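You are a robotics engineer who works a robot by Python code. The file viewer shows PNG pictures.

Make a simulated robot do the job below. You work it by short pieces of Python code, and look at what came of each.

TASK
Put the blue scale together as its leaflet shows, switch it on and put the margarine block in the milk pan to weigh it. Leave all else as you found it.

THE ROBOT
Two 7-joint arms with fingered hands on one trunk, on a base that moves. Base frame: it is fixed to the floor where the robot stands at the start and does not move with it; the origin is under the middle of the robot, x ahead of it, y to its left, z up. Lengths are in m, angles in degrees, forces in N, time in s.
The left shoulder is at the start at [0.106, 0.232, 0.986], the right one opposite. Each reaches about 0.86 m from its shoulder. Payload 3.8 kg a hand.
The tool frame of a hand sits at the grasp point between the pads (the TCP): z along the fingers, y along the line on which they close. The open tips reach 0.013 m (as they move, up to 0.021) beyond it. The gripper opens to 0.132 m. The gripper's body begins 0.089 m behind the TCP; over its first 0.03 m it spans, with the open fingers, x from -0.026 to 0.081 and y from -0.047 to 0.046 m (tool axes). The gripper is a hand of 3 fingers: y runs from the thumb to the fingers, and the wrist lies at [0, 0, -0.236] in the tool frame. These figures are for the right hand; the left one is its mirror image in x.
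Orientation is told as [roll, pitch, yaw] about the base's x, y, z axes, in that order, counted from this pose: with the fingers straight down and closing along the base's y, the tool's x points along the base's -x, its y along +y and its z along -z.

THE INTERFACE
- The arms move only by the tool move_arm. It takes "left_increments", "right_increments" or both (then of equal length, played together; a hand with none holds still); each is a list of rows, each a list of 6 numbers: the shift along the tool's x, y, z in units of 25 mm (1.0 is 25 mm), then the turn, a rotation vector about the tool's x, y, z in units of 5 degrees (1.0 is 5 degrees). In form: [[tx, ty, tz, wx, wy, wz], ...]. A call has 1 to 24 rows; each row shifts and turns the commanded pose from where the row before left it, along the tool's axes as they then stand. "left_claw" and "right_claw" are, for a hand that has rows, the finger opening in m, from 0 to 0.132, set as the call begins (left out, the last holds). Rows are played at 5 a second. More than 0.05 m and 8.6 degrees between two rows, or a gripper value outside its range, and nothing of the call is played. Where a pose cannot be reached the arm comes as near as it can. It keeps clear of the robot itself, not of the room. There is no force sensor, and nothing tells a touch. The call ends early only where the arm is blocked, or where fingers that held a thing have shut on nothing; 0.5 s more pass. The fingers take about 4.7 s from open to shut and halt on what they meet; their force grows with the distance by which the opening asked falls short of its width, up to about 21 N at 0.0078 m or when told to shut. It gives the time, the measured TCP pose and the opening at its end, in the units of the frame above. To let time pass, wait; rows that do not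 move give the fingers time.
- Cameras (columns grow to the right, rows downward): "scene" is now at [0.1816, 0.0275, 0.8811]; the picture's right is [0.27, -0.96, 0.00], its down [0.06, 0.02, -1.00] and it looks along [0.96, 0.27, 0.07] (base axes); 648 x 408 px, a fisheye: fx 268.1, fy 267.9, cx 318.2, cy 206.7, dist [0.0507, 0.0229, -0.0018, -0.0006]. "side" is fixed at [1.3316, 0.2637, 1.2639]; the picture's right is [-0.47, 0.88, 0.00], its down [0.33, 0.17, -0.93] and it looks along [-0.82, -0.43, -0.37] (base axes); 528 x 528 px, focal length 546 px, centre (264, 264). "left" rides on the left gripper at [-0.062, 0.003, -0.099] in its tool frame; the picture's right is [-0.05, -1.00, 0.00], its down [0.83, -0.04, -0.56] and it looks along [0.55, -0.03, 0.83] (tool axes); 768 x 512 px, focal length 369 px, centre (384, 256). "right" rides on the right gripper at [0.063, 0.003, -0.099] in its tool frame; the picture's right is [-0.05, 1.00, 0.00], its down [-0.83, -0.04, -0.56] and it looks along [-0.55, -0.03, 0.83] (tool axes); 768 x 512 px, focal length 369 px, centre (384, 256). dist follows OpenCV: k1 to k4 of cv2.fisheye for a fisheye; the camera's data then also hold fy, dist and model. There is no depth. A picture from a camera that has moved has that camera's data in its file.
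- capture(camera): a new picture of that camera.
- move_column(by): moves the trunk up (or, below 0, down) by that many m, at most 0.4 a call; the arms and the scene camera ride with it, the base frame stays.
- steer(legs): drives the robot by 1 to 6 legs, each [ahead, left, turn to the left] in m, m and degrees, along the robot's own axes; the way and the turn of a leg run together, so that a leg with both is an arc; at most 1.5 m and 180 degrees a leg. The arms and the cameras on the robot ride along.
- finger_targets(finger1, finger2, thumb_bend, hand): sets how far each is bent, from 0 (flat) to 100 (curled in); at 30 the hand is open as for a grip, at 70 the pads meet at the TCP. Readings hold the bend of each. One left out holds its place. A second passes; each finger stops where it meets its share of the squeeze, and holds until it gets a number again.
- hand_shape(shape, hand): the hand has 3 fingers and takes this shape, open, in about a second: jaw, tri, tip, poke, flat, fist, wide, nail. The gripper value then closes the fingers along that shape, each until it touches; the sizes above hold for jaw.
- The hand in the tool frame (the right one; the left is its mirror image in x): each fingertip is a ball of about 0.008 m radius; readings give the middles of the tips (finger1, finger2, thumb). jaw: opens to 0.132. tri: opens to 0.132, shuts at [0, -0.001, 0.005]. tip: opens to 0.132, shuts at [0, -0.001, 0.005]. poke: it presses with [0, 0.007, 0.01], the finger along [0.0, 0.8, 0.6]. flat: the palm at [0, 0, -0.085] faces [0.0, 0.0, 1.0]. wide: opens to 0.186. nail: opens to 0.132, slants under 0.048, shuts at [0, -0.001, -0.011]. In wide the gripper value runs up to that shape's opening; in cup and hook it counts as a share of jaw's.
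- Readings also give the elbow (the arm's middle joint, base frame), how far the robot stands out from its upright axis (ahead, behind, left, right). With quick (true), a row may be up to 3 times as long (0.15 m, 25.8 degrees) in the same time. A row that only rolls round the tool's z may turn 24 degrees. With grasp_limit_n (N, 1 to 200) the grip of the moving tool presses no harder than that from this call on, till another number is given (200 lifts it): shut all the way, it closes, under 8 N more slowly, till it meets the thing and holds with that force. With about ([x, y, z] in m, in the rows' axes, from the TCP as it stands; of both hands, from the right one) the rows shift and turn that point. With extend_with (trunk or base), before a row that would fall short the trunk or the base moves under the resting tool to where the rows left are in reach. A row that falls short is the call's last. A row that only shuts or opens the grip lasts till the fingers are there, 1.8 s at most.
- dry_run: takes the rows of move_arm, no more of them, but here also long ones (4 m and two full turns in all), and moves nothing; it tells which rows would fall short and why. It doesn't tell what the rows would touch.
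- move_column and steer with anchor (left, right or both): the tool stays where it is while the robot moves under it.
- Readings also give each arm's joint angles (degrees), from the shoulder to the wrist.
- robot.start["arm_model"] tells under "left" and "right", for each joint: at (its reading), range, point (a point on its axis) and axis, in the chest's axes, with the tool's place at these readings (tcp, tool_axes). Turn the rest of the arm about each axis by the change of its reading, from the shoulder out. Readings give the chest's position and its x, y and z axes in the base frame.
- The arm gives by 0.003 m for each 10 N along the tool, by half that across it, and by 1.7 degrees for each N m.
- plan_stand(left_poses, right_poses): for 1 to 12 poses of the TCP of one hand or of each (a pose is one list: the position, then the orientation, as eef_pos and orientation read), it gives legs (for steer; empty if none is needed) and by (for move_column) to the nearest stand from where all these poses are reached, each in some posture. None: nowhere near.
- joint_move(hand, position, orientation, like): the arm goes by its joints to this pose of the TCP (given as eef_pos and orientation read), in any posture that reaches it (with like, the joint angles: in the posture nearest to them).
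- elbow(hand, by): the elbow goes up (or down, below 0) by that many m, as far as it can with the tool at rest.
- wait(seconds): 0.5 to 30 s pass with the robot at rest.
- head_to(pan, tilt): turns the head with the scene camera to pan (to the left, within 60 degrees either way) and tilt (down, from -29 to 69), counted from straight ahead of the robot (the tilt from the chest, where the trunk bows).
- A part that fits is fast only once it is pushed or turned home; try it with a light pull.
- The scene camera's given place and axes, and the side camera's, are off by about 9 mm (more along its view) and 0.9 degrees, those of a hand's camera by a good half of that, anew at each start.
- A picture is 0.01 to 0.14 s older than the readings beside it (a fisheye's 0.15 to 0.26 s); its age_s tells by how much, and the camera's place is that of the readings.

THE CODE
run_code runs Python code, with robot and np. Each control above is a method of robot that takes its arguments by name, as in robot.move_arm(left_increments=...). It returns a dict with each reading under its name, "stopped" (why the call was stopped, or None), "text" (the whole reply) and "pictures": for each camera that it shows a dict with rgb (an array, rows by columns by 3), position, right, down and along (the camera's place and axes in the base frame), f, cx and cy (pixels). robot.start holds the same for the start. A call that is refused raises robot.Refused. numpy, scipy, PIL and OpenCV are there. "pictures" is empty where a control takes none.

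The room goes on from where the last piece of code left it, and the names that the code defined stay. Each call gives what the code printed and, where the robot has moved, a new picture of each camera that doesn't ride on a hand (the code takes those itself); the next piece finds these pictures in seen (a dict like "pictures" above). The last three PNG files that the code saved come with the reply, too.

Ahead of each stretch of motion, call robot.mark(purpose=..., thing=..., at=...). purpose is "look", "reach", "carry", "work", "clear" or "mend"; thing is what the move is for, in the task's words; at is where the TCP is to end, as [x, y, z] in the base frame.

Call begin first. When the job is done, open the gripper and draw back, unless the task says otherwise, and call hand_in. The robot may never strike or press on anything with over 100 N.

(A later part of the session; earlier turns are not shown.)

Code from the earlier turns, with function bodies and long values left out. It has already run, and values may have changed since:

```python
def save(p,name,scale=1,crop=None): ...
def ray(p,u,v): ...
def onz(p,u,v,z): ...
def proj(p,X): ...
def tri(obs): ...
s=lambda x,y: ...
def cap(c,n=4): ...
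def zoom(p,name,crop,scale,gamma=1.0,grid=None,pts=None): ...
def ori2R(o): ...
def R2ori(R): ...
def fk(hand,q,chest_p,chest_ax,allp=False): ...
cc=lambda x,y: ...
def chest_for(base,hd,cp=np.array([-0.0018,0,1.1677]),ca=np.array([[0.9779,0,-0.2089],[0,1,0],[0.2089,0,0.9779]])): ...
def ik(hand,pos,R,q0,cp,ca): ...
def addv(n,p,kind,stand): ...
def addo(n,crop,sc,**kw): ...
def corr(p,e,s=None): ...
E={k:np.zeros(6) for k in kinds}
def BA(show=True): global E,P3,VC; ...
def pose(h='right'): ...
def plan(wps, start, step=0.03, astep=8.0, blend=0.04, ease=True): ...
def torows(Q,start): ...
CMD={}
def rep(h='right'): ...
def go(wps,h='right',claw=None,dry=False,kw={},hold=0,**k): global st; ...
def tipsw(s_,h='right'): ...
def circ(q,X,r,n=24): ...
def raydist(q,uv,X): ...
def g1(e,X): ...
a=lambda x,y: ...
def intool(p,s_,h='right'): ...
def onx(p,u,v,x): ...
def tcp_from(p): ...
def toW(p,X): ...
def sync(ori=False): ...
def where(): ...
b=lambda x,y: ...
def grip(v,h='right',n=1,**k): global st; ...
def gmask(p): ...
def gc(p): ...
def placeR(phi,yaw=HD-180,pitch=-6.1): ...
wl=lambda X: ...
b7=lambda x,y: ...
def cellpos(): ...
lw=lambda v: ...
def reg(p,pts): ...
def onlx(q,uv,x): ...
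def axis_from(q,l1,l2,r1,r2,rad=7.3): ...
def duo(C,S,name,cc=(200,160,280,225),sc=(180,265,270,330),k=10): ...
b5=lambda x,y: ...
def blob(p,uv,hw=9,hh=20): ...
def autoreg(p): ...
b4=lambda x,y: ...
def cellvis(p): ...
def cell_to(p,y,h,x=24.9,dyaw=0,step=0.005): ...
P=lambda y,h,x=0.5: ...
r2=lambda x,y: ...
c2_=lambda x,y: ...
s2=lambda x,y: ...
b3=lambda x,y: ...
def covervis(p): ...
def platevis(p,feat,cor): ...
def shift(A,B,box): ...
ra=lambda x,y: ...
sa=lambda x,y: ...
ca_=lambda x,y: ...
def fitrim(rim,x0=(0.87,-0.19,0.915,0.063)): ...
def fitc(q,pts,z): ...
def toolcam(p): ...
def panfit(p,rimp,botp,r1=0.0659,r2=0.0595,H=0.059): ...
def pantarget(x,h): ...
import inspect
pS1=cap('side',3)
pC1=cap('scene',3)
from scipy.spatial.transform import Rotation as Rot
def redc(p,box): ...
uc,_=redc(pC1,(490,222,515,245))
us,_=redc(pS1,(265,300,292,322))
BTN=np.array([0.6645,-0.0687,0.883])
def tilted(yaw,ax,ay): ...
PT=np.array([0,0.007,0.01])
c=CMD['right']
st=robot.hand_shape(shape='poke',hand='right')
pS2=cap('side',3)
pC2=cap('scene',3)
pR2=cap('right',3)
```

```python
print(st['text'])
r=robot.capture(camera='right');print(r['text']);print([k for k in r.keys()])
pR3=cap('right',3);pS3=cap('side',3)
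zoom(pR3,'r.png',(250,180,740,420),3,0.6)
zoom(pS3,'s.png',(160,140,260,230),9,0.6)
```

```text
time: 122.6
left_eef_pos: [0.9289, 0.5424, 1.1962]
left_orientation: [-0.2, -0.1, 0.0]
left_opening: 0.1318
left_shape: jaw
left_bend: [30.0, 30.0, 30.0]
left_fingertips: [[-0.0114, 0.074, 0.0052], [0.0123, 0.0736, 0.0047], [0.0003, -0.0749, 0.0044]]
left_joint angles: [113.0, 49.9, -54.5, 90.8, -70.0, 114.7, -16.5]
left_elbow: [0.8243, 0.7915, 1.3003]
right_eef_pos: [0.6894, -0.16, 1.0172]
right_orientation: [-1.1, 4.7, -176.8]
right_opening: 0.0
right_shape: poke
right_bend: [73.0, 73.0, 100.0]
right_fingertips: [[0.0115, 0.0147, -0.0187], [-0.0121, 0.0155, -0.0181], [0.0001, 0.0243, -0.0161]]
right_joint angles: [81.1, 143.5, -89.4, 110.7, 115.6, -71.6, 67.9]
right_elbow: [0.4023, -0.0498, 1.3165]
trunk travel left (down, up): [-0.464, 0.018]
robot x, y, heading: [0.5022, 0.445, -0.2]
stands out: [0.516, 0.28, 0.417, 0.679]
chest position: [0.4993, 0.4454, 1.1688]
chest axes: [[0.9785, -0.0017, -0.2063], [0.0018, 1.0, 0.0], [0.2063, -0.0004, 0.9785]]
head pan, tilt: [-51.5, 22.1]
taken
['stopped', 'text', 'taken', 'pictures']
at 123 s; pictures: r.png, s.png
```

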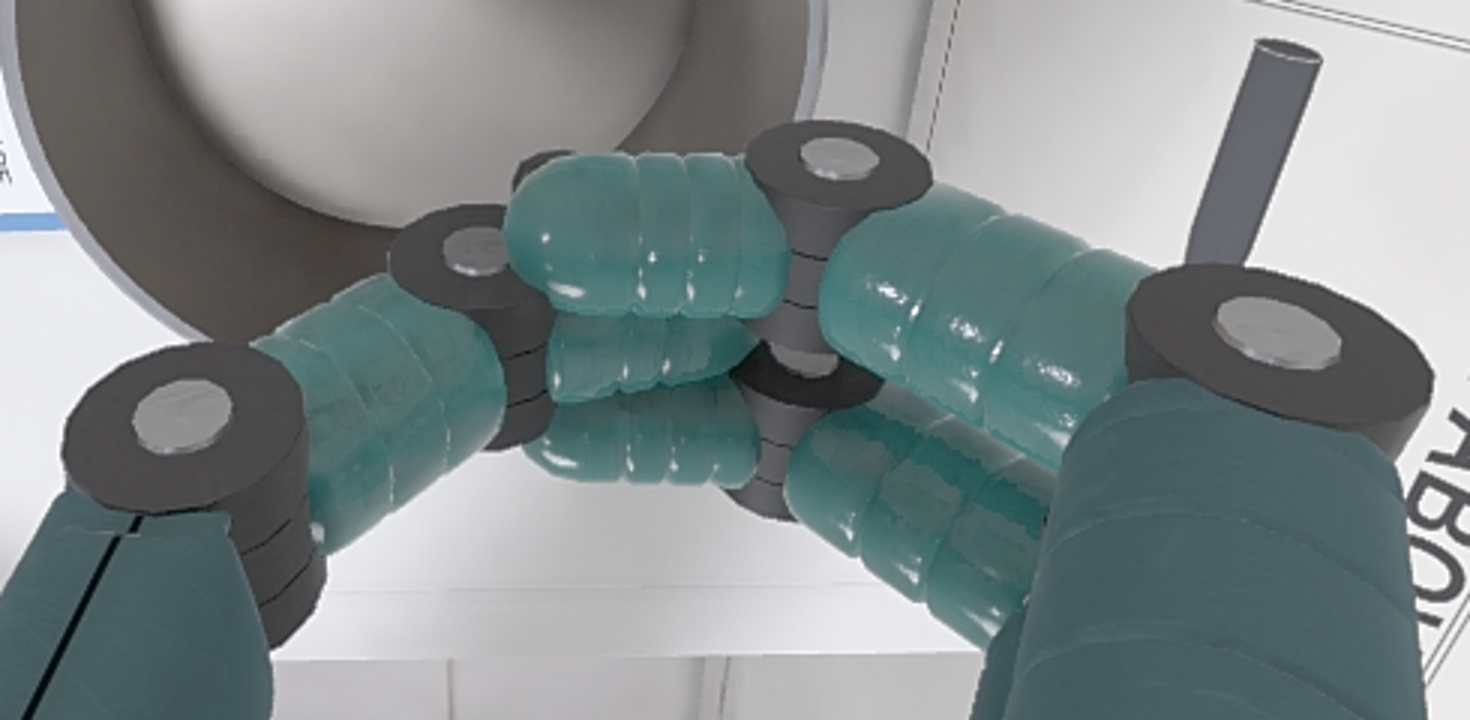

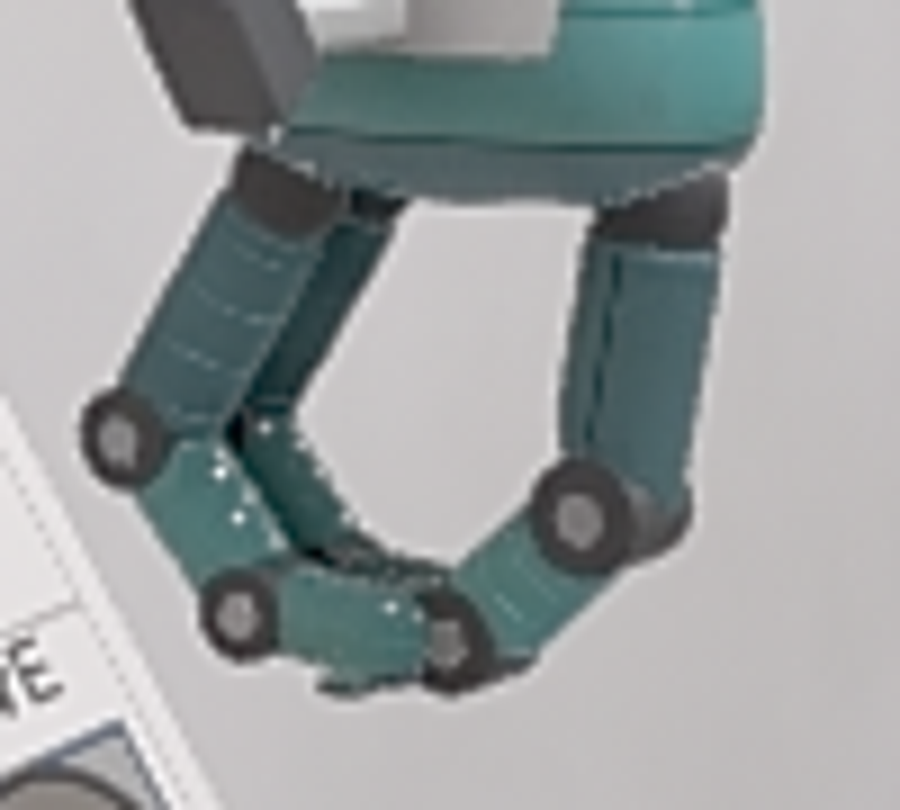

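```python
R,o=tilted(-87,-20,8)
ball=np.array([0,-0.004,0.0045])
t=BTN+[0,0,0.008]-R@ball
pre=t+[0,0.008,0.035]
c=CMD['right']
mid=(np.array([0.668,-0.05,1.005]),c[1]*0.2+o*0.8)
go([mid,(pre+[0,0.006,0.03],o),(pre,o),(t-[0,0,0.005],o)],dry=True)
# clearance of hand points from the pan along the path
def panclear(X):
    d=X-np.array([0.688,-0.1565,0]);r=np.hypot(d[0],d[1])
    a=np.hypot(max(r-0.067,0),max(X[2]-0.961,0))
    A=np.array([0.753,-0.152,0.95]);B=np.array([0.87,-0.145,0.985]);s=np.clip((X-A)@(B-A)/((B-A)@(B-A)),0,1)
    return min(a,np.linalg.norm(X-A-s*(B-A))-0.016)
HP=[([sx*0.016,0.04,-0.02],0.01) for sx in(-1,1)]+[([sx*0.016,0.058,-0.048],0.012) for sx in(-1,1)]+[([sx*0.012,0.015,-0.018],0.009) for sx in(-1,1)]+[([0,-0.004,0.005],0.01),([0,-0.035,-0.035],0.016),([-0.045,0.015,-0.1],0.005),([-0.045,-0.015,-0.1],0.005)]
for q in plan([mid,(pre+[0,0.006,0.03],o),(pre,o),(t,o)],c):
    Rq=ori2R(q[3:]);print(q,round(min(panclear(q[:3]+Rq@np.array(p))-r for p,r in HP),4))
```

```text
15 rows
every row is in reach
right fingertips at the last pose, as now bent (base frame): [[0.686, -0.05, 0.901], [0.687, -0.073, 0.908], [0.696, -0.062, 0.9]]
[   0.6883   -0.1539    1.015    -1.375     3.4486 -173.1059] 0.0391
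[   0.6861   -0.1424    1.0139   -2.0459    1.4422 -165.5824] 0.0381
[   0.6839   -0.131     1.0128   -2.7168   -0.5641 -158.0588] 0.037
[   0.6816   -0.1195    1.0117   -3.3877   -2.5705 -150.5353] 0.036
[   0.6794   -0.1081    1.0106   -4.0586   -4.5768 -143.0118] 0.0349
[   0.6771   -0.0966    1.0095   -4.7295   -6.5832 -135.4883] 0.0339
[   0.6749   -0.0852    1.0083   -5.4004   -8.5896 -127.9647] 0.0336
[   0.6728   -0.0744    1.0063   -6.0713  -10.5959 -120.4412] 0.035
[   0.6709   -0.0647    1.0028   -6.7422  -12.6023 -112.9177] 0.0369
[   0.6694   -0.0566    0.9971   -7.4131  -14.6086 -105.3942] 0.0379
[  0.6685  -0.0517   0.9867  -8.084  -16.615  -97.8707] 0.0354
[  0.6689  -0.053    0.9663  -8.7549 -18.6214 -90.3471] 0.0267
[  0.6691  -0.0576   0.9375  -9.067  -19.5547 -86.8472] 0.0169
[  0.6691  -0.0639   0.9089  -9.067  -19.5547 -86.8472] 0.0108
[  0.6691  -0.0672   0.8946  -9.067  -19.5547 -86.8472] 0.0077
at 123 s; pictures: scene, side
```

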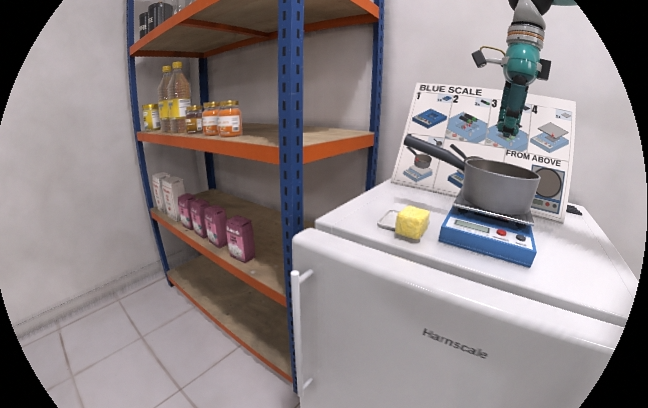

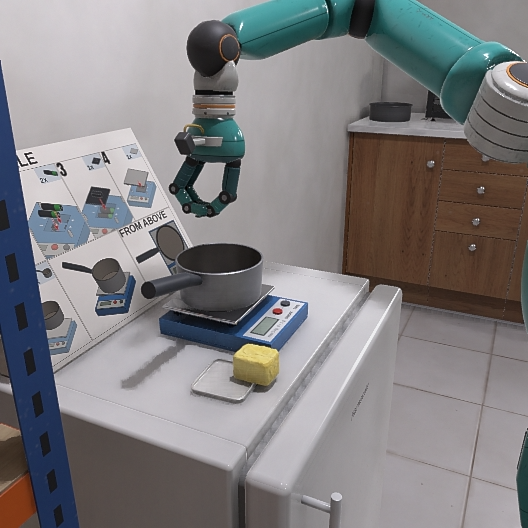

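```python
R,o=tilted(-87,-24,8)
t=BTN+[0,0,0.008]-R@ball
pre=t+[0,0.006,0.03]
mid=(np.array([0.668,-0.05,1.005]),c[1]*0.2+o*0.8)
robot.mark(purpose='reach',thing='on/off button of the blue scale',at=list(pre))
go([mid,(pre+[0,0.006,0.03],o),(pre,o)],claw=0.132)
pS2=cap('side',3); pC2=cap('scene',3); pR2=cap('right',3)
save(pR2,'r.png',1)
duo(pC2,pS2,'d.png',cc=(430,140,570,275),sc=(200,200,350,335),k=6)
```

```text
t 127.3 stop None 
 pos [0.6708, -0.0609, 0.9242] ori [-8.8, -23.6, -87.3] open 0.0 bend [72.0, 72.0, 100.0] 
 tips [[0.0121, 0.0184, -0.0224], [-0.0125, 0.0192, -0.022], [0.0002, 0.029, -0.021]] 
 q [4.6, 144.2, -37.9, 143.9, 80.7, -44.9, 48.4] elbow [0.5779, -0.003, 1.4086] chest [0.499, 0.4451, 1.1692] base [0.5022, 0.4449, -0.2]
at 127 s; pictures: scene, side, r.png, d.png
```

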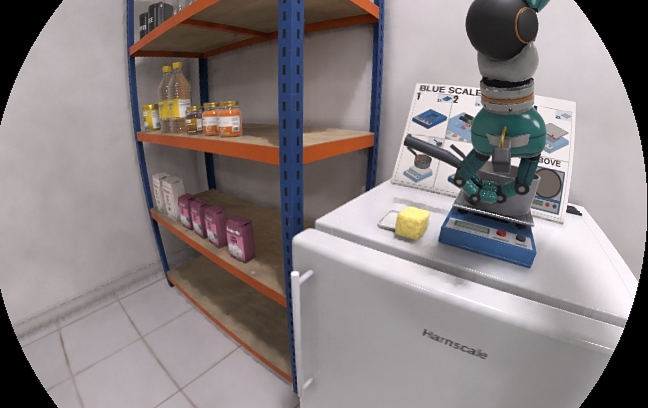

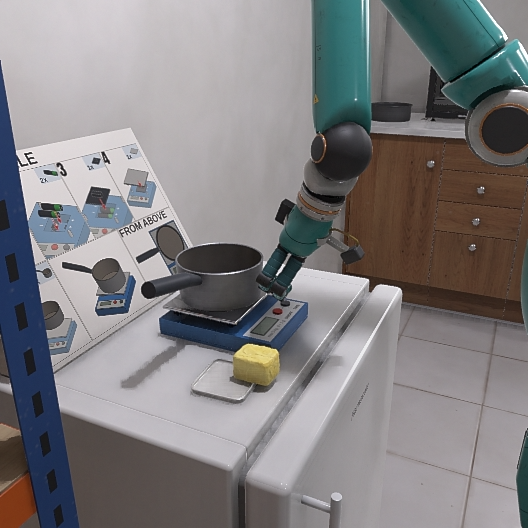

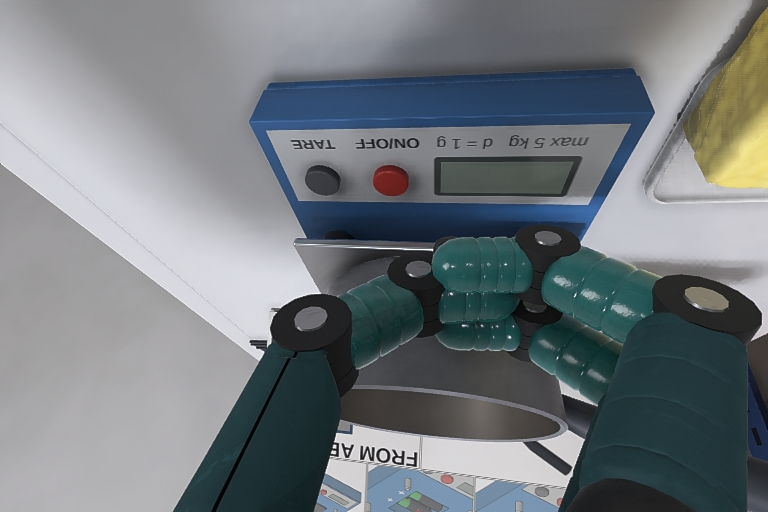

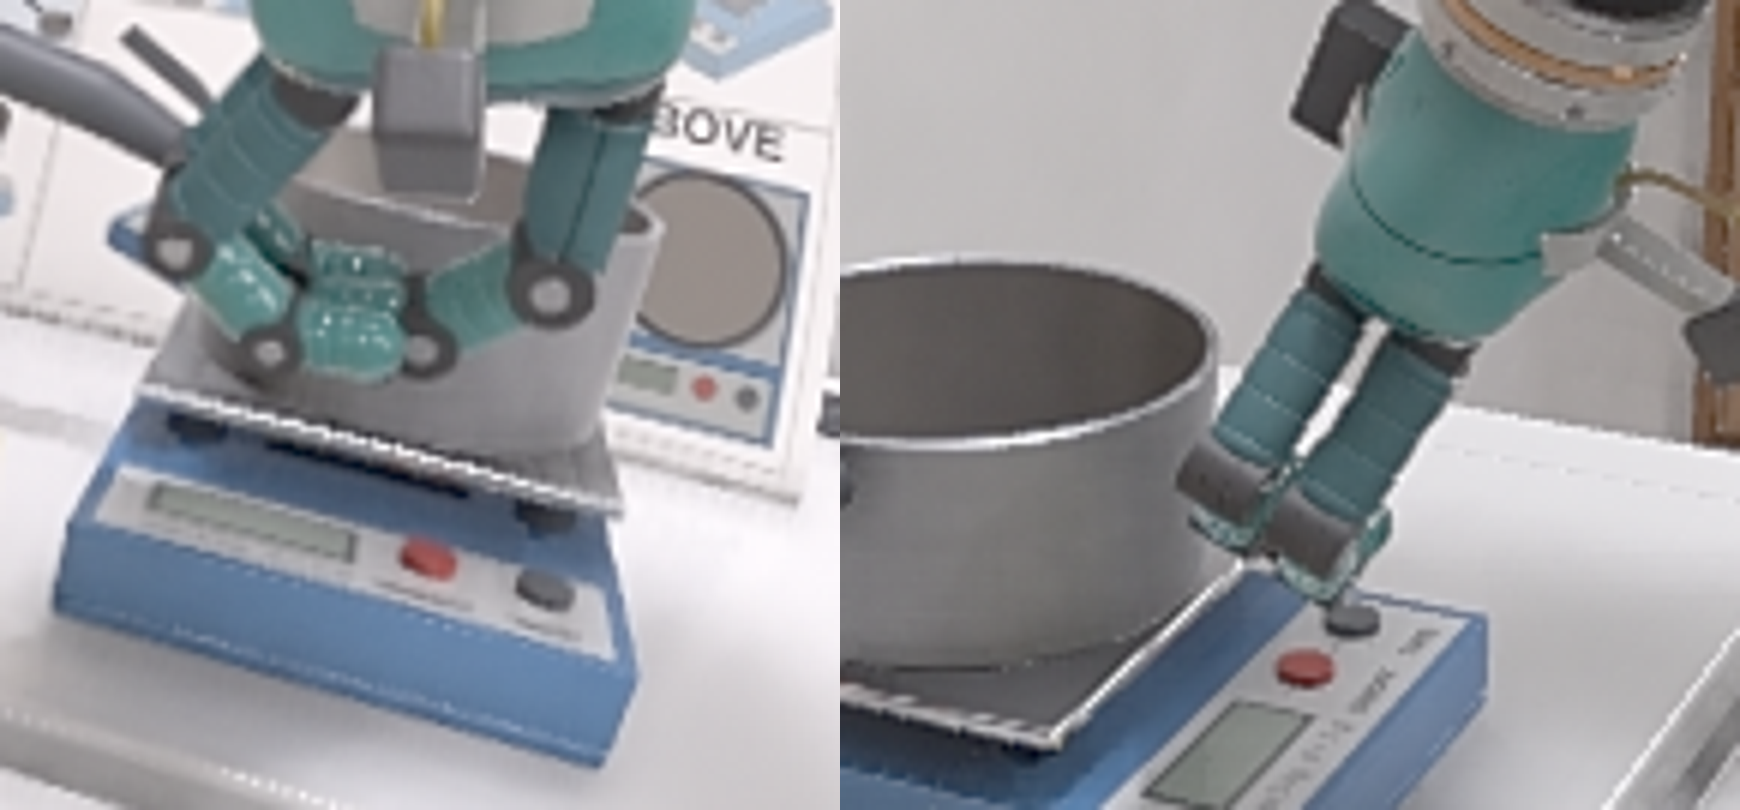

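```python
robot.mark(purpose='reach',thing='on/off button of the blue scale',at=list(pre))
st=robot.finger_targets(thumb_bend=66,hand='right');rep()
pS2=cap('side',3); pC2=cap('scene',3); pR2=cap('right',3)
save(pR2,'r.png',1)
duo(pC2,pS2,'d.png',cc=(430,140,570,275),sc=(200,200,350,335),k=6)
```

```text
t 128.5 stop None 
 pos [0.6708, -0.061, 0.9239] ori [-8.9, -23.6, -87.3] open 0.0 bend [75.0, 74.0, 99.0] 
 tips [[0.012, 0.0152, -0.0246], [-0.0123, 0.0149, -0.0228], [0.0005, 0.0224, -0.0228]] 
 q [4.6, 144.0, -37.9, 143.8, 80.7, -45.0, 48.3] elbow [0.5779, -0.003, 1.4086] chest [0.499, 0.4454, 1.1691] base [0.5022, 0.445, -0.2]
at 129 s; pictures: scene, side, r.png, d.png
```

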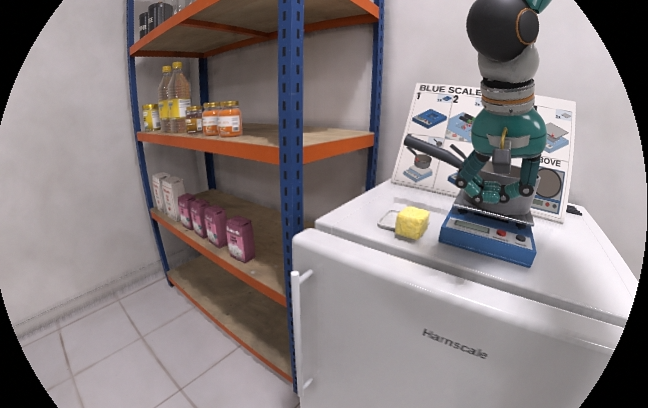

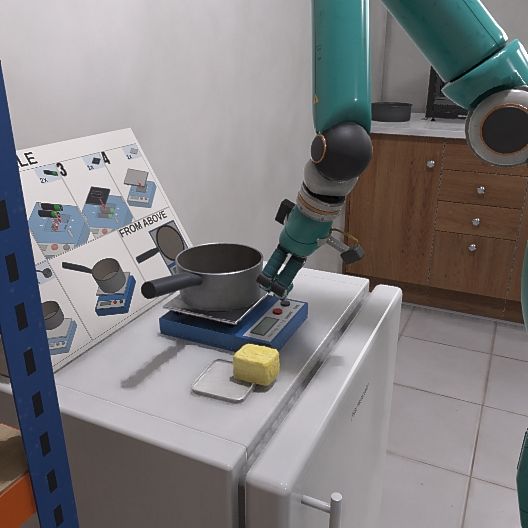

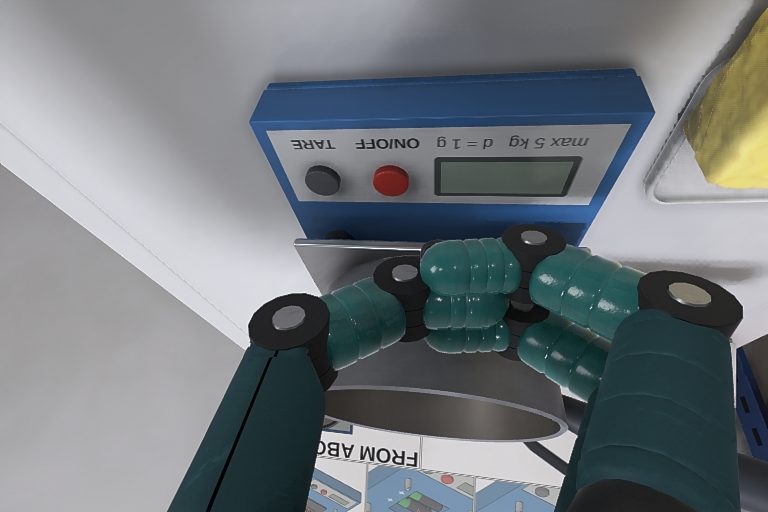

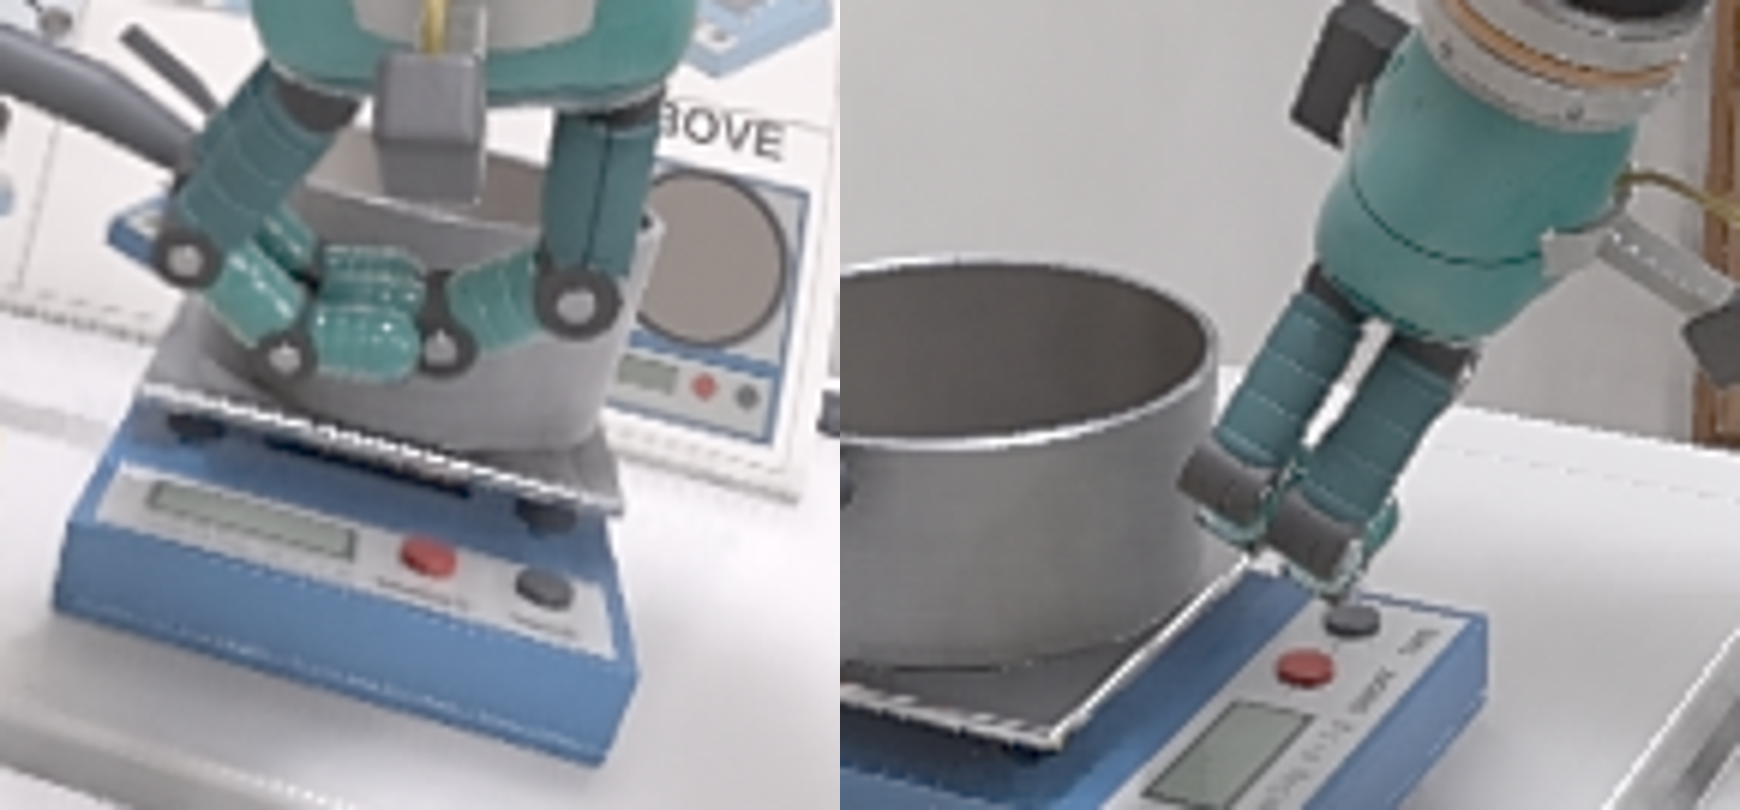

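```python
ub,_=redc(pR2,(360,150,420,210));print(ub,onz(corr(pR2,E['right']),*ub,0.882))
R,o=tilted(-87,-16,-13)
ball=np.array([0,-0.075,0.004])
t=BTN+[0,0,0.008]-R@ball
pre=t+[0,0.003,0.027]
print(o,t,pre)
go([(pre,o),(t-[0,0,0.005],o)],dry=True)
for y_,z_ in[(0.01,0.005),(0.03,0.013),(0.05,0.013),(0.074,0.005)]:
    print([np.round(pre+R@np.array(p),3) for p in([0.012,y_,z_],[-0.012,y_,z_],[0,-y_,z_])])
```

```text
[389.6612 181.4343] [ 0.6649 -0.0682  0.882 ]
[ 12.1421 -16.6531 -86.9489] [ 0.7366 -0.0592  0.9099] [ 0.7366 -0.0562  0.9369]
5 rows
every row is in reach
right fingertips at the last pose, as now bent (base frame): [[0.745, -0.04, 0.927], [0.747, -0.063, 0.933], [0.754, -0.051, 0.931]]
[array([ 0.747, -0.045,  0.931]), array([ 0.748, -0.068,  0.938]), array([ 0.728, -0.059,  0.93 ])]
[array([ 0.768, -0.045,  0.927]), array([ 0.769, -0.068,  0.934]), array([ 0.71 , -0.063,  0.919])]
[array([ 0.788, -0.043,  0.931]), array([ 0.789, -0.066,  0.938]), array([ 0.691, -0.065,  0.915])]
[array([ 0.809, -0.038,  0.944]), array([ 0.81 , -0.061,  0.951]), array([ 0.666, -0.066,  0.917])]
at 129 s; pictures: scene, side
```

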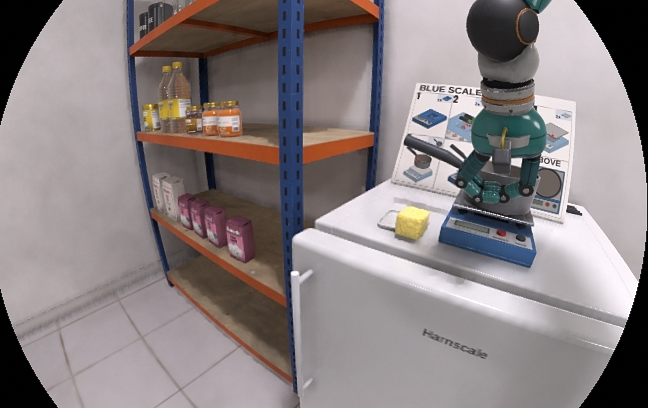

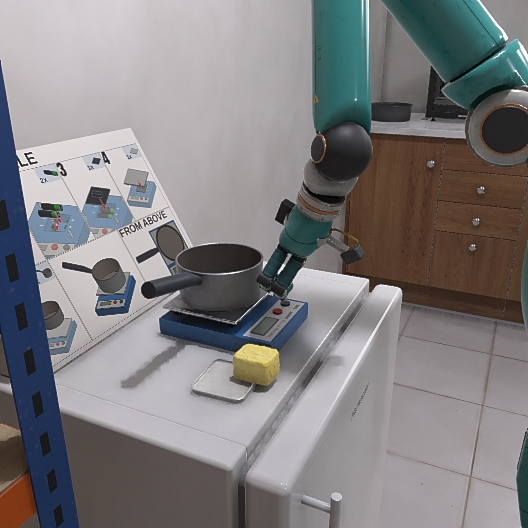

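```python
pre=t+[0,0.007,0.03]
robot.mark(purpose='mend',thing='on/off button of the blue scale',at=list(pre))
go([(pre,o)])
st=robot.hand_shape(shape='jaw',hand='right');rep()
pS2=cap('side',3); pC2=cap('scene',3); pR4=cap('right',3)
save(pR4,'r.png',1)
duo(pC2,pS2,'d.png',cc=(390,120,570,275),sc=(180,200,350,400),k=5)
```

```text
t 129.6 stop None 
 pos [0.7354, -0.0518, 0.9401] ori [11.7, -16.4, -87.0] open 0.0 bend [75.0, 75.0, 98.0] 
 tips [[0.0116, 0.0138, -0.0232], [-0.0123, 0.0149, -0.0228], [0.0005, 0.0224, -0.0228]] 
 q [18.8, 147.0, -52.5, 143.7, 69.1, -24.8, 48.7] elbow [0.533, 0.0052, 1.421] chest [0.4994, 0.4455, 1.1685] base [0.5022, 0.445, -0.2]
t 130.5 stop None 
 pos [0.7356, -0.0522, 0.9398] ori [12.1, -16.3, -87.1] open 0.1307 bend [32.0, 32.0, 30.0] 
 tips [[0.0117, 0.0703, 0.006], [-0.0119, 0.0708, 0.0051], [0.0005, -0.0719, 0.0063]] 
 q [19.5, 146.8, -53.2, 143.9, 67.6, -24.9, 49.7] elbow [0.5319, 0.0068, 1.4185] chest [0.4997, 0.4454, 1.1685] base [0.5022, 0.445, -0.2]
at 131 s; pictures: scene, side, r.png, d.png
```

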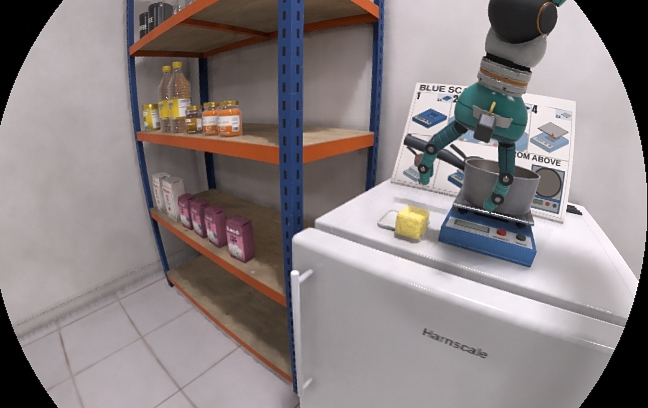

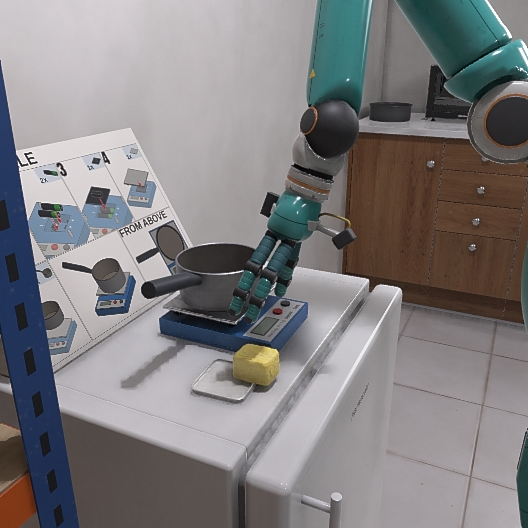

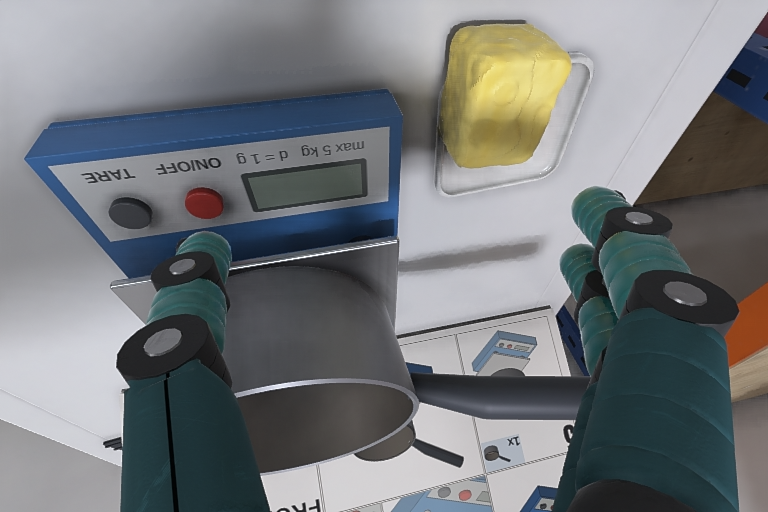

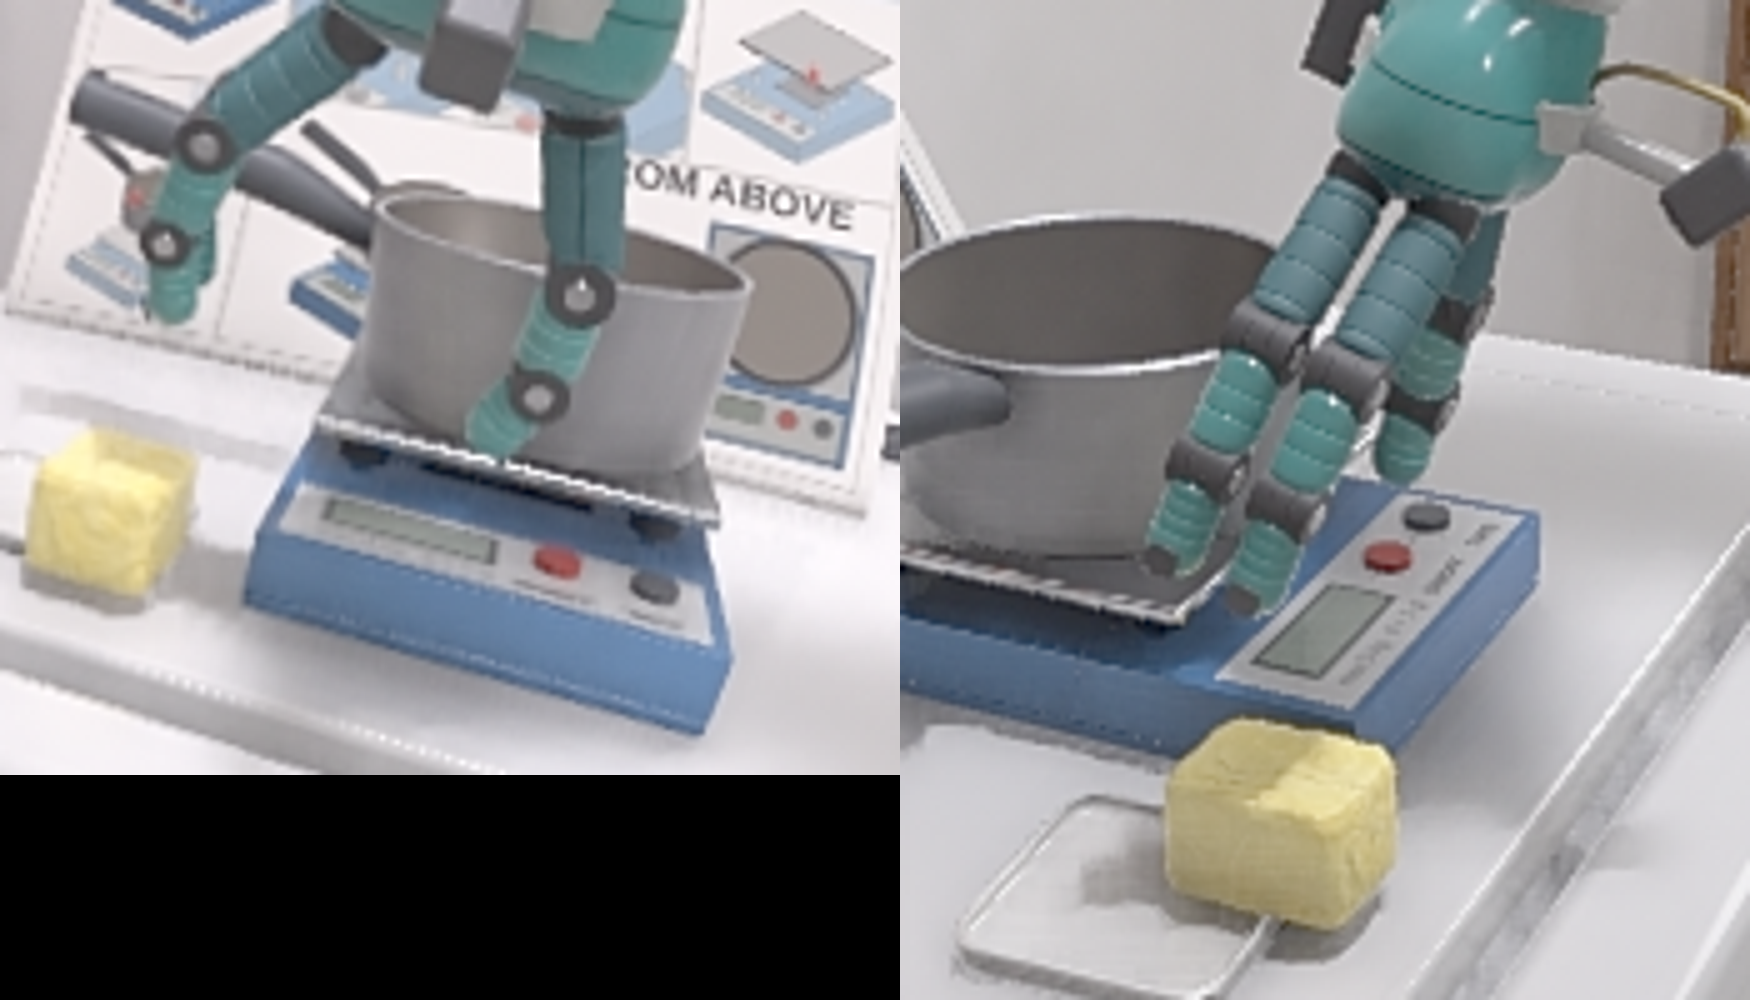

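```python
tt,Rt=where()
cR=corr(pR4,E['right'])
ub,_=redc(pR4,(175,175,235,228));print(ub,onz(cR,*ub,0.882))
print(tri([(corr(pR2,E['right']),389.66,181.43),(cR,*ub)]))
pts=[]
for b in ([0.0005,-0.0719,0.0063],[0,-0.075,0.004]):
    X=tt+Rt@np.array(b);print(X,proj(cR,X),proj(corr(pC2,E['scene']),X),proj(VC['S'],X));pts.append(X)
zoom(pR4,'r.png',(130,160,290,310),6,0.7,pts=[proj(cR,X) for X in pts])
zoom(pC2,'c.png',(470,185,530,245),14,0.7,pts=[proj(corr(pC2,E['scene']),X) for X in pts+[BTN]])
zoom(pS2,'s.png',(255,270,305,325),14,0.7,pts=[proj(VC['S'],X) for X in pts+[BTN]])
```

```text
tcp [ 0.7362 -0.0529  0.9396] [ 12.0591 -16.3969 -87.0953] cmd (array([ 0.7366, -0.0522,  0.9399]), array([ 12.1421, -16.6531, -86.9489]))
[202.916  203.9248] [ 0.6633 -0.0689  0.882 ]
(array([ 0.6648, -0.066 ,  0.8847]), array([0.0007, 0.0007]))
[ 0.6675 -0.0619  0.9191] [199.8731 254.3087] [506.0556 210.4147] [281.3752 290.9045]
[ 0.664  -0.0621  0.9208] [189.4594 259.3118] [508.6884 209.8921] [282.2944 288.9864]
at 131 s; pictures: r.png, c.png, s.png
```

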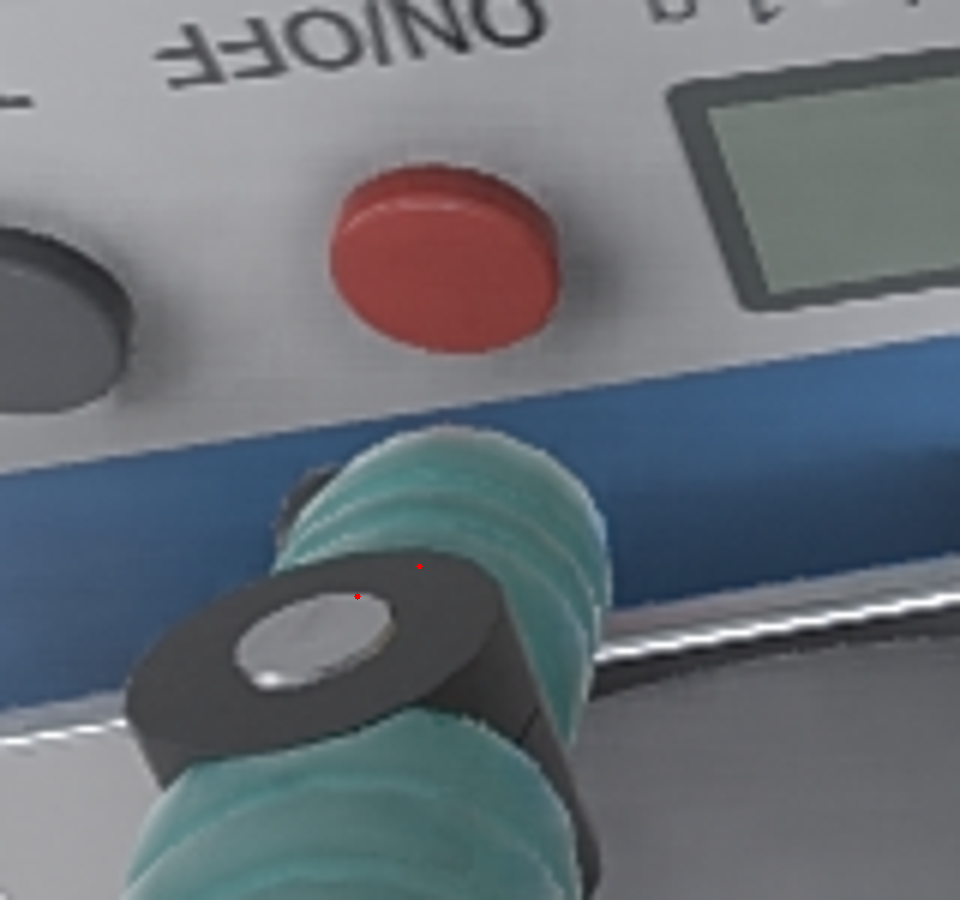

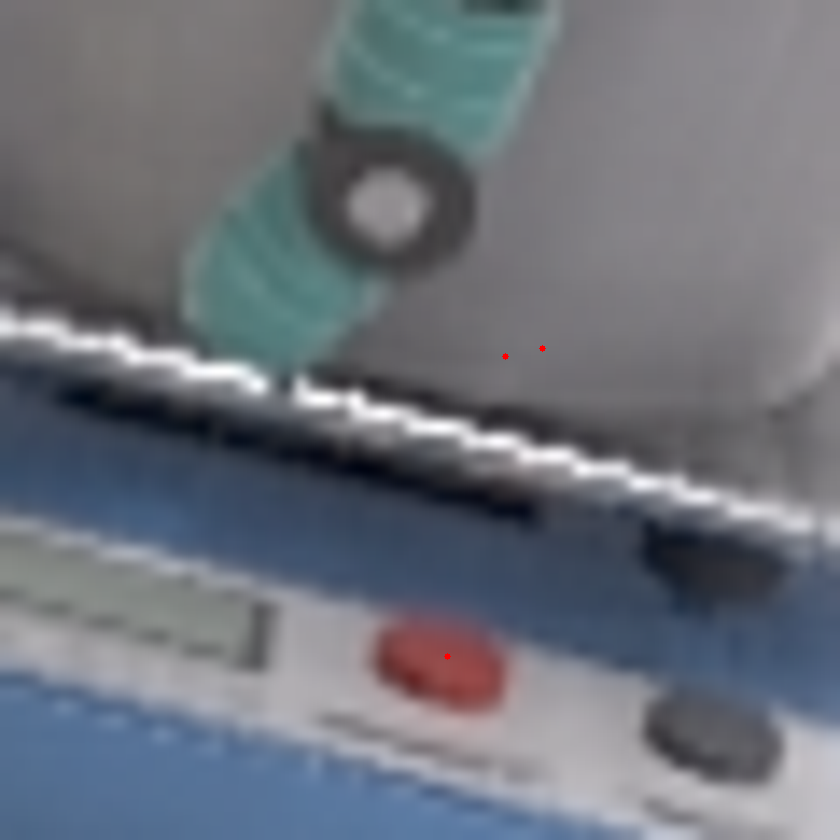

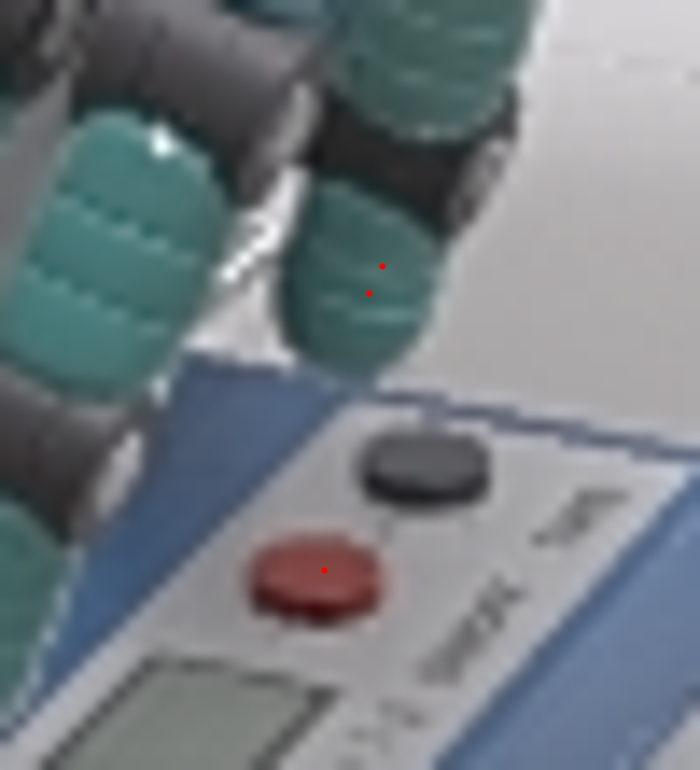

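```python
pS2=cap('side',3); pC2=cap('scene',3); pR4=cap('right',3)
tt,Rt=where()
cR=corr(pR4,E['right'])
pts=[tt+Rt@np.array(b) for b in ([0.0005,-0.0719,0.0063],[0,-0.075,0.004])]
ub,_=redc(pR4,(175,175,235,228));print(ub,onz(cR,*ub,0.882),pts)
zoom(pR4,'r.png',(130,160,290,310),6,0.7,pts=[proj(cR,X) for X in pts])
zoom(pC2,'c.png',(470,185,530,245),14,0.7,pts=[proj(corr(pC2,E['scene']),X) for X in pts+[BTN]])
zoom(pR4,'m.png',(410,0,620,210),5,0.9)
```

```text
tcp [ 0.7362 -0.0529  0.9396] [ 12.0591 -16.3969 -87.0953] cmd (array([ 0.7366, -0.0522,  0.9399]), array([ 12.1421, -16.6531, -86.9489]))
[202.9563 203.9201] [ 0.6634 -0.0689  0.882 ] [array([ 0.6675, -0.0619,  0.9191]), array([ 0.664 , -0.0621,  0.9208])]
at 131 s; pictures: r.png, c.png, m.png
```

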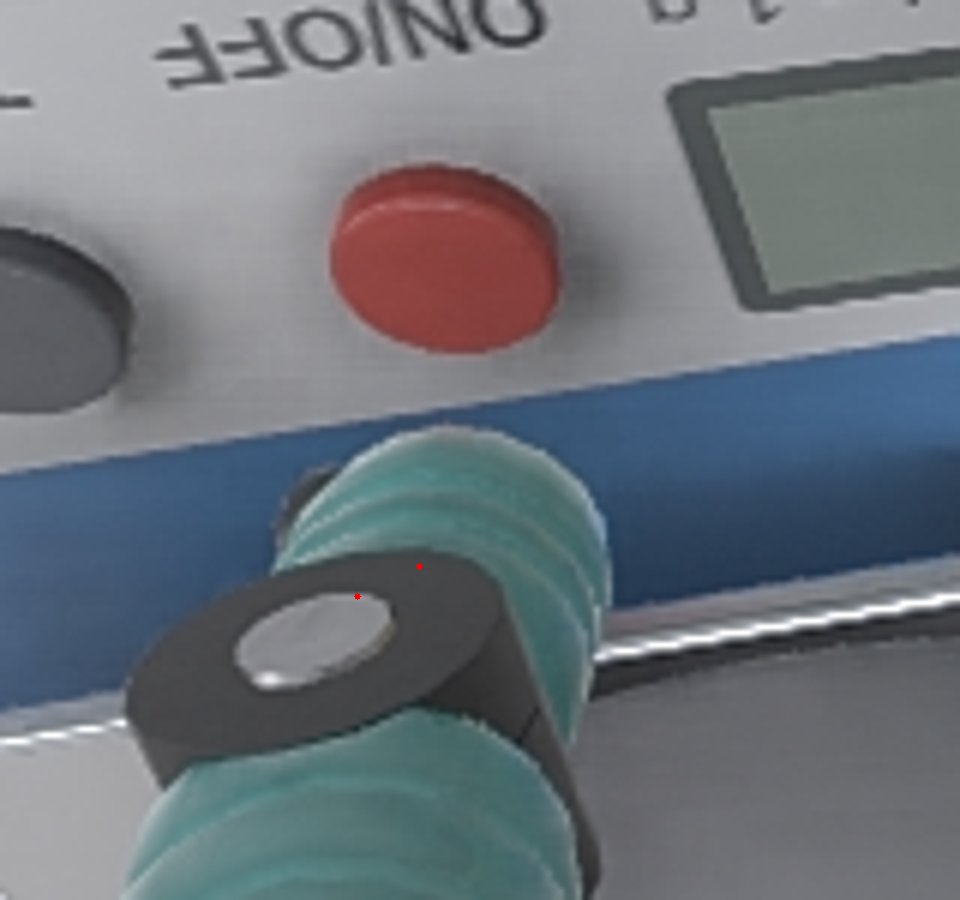

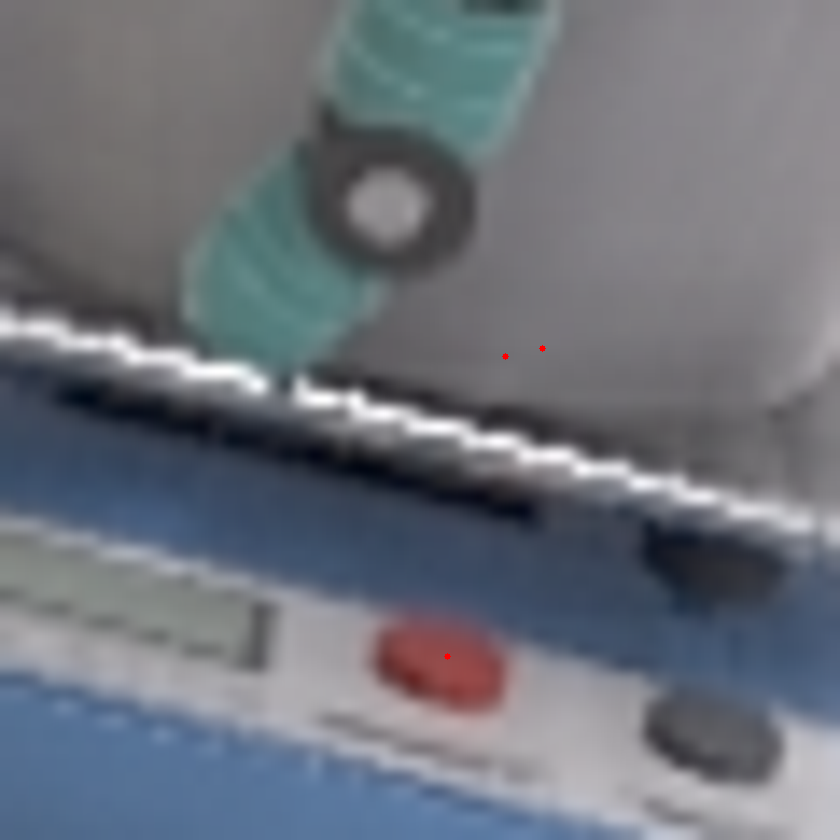

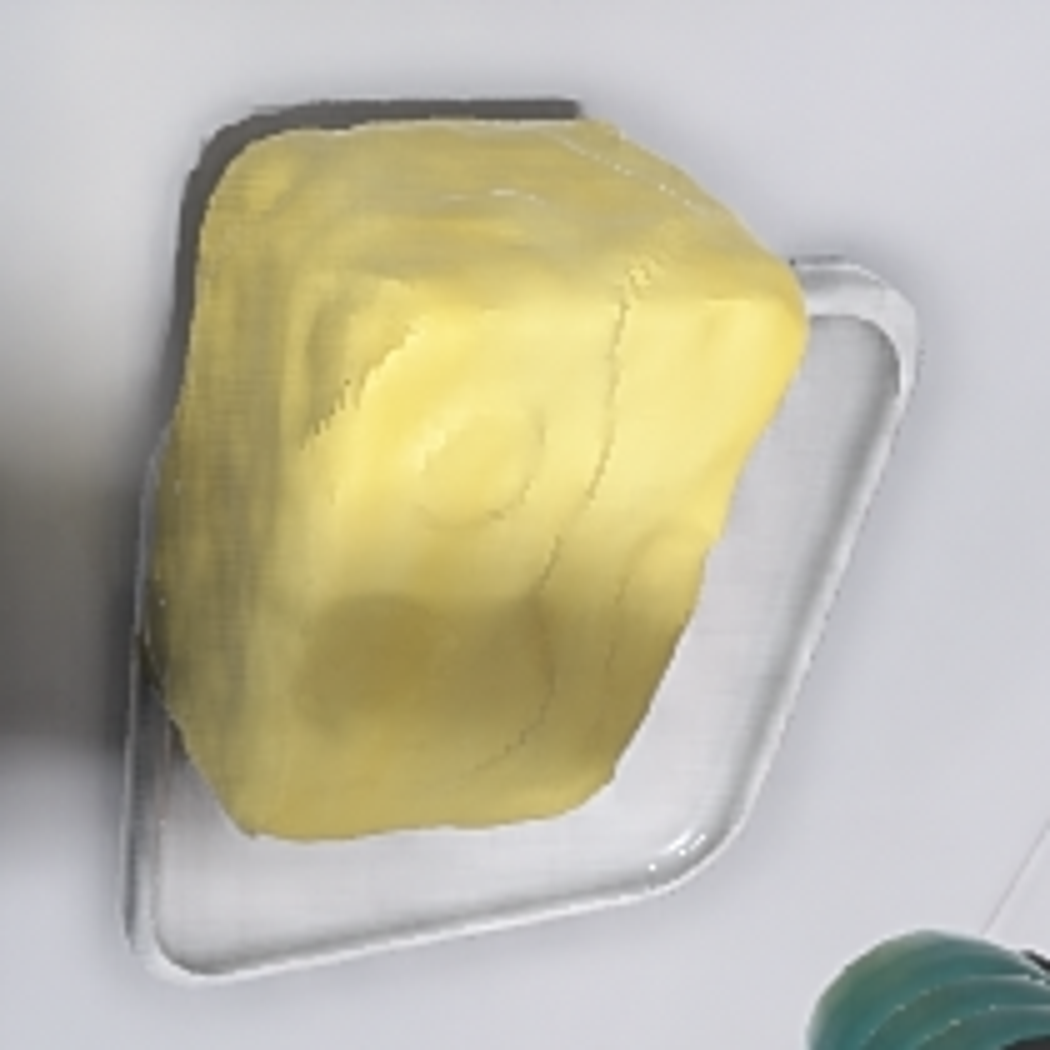

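```python
tgt=t+[0.0002,0.0008,-0.004]
robot.mark(purpose='work',thing='on/off button of the blue scale',at=list(tgt))
c=CMD['right']
P=[c[0]*0.7+0.3*(tgt+[0,0,0.009]),c[0]*0.25+0.75*(tgt+[0,0,0.009]),tgt+[0,0,0.009],tgt+[0,0,0.005],tgt+[0,0,0.002],tgt]
Q=np.array([np.r_[p,o] for p in P])
st=robot.move_arm(right_increments=torows(Q,c),right_claw=0.132);CMD['right']=(tgt.copy(),o.copy());rep()
pS2=cap('side',3); pC2=cap('scene',3); pR5=cap('right',3)
tt,Rt=where();print(tt+Rt@np.array(st['right_fingertips'][2]))
save(pR5,'r.png',1.5)
duo(pC2,pS2,'d.png',cc=(390,150,570,275),sc=(180,240,350,400),k=5)
```

```text
t 132.1 stop None 
 pos [0.7359, -0.0574, 0.9078] ori [12.0, -16.9, -87.2] open 0.132 bend [30.0, 30.0, 29.0] 
 tips [[0.012, 0.074, 0.0057], [-0.012, 0.0736, 0.0049], [-0.0002, -0.0762, 0.0044]] 
 q [23.2, 137.1, -57.5, 142.9, 57.1, -32.6, 55.5] elbow [0.5291, -0.0373, 1.3837] chest [0.4993, 0.4457, 1.1688] base [0.5022, 0.445, -0.2]
tcp [ 0.7361 -0.0578  0.908 ] [ 11.8541 -17.0401 -87.0337] cmd (array([ 0.7368, -0.0584,  0.9059]), array([ 12.1421, -16.6531, -86.9489]))
[ 0.6629 -0.0676  0.889 ]
at 132 s; pictures: scene, side, r.png, d.png
```

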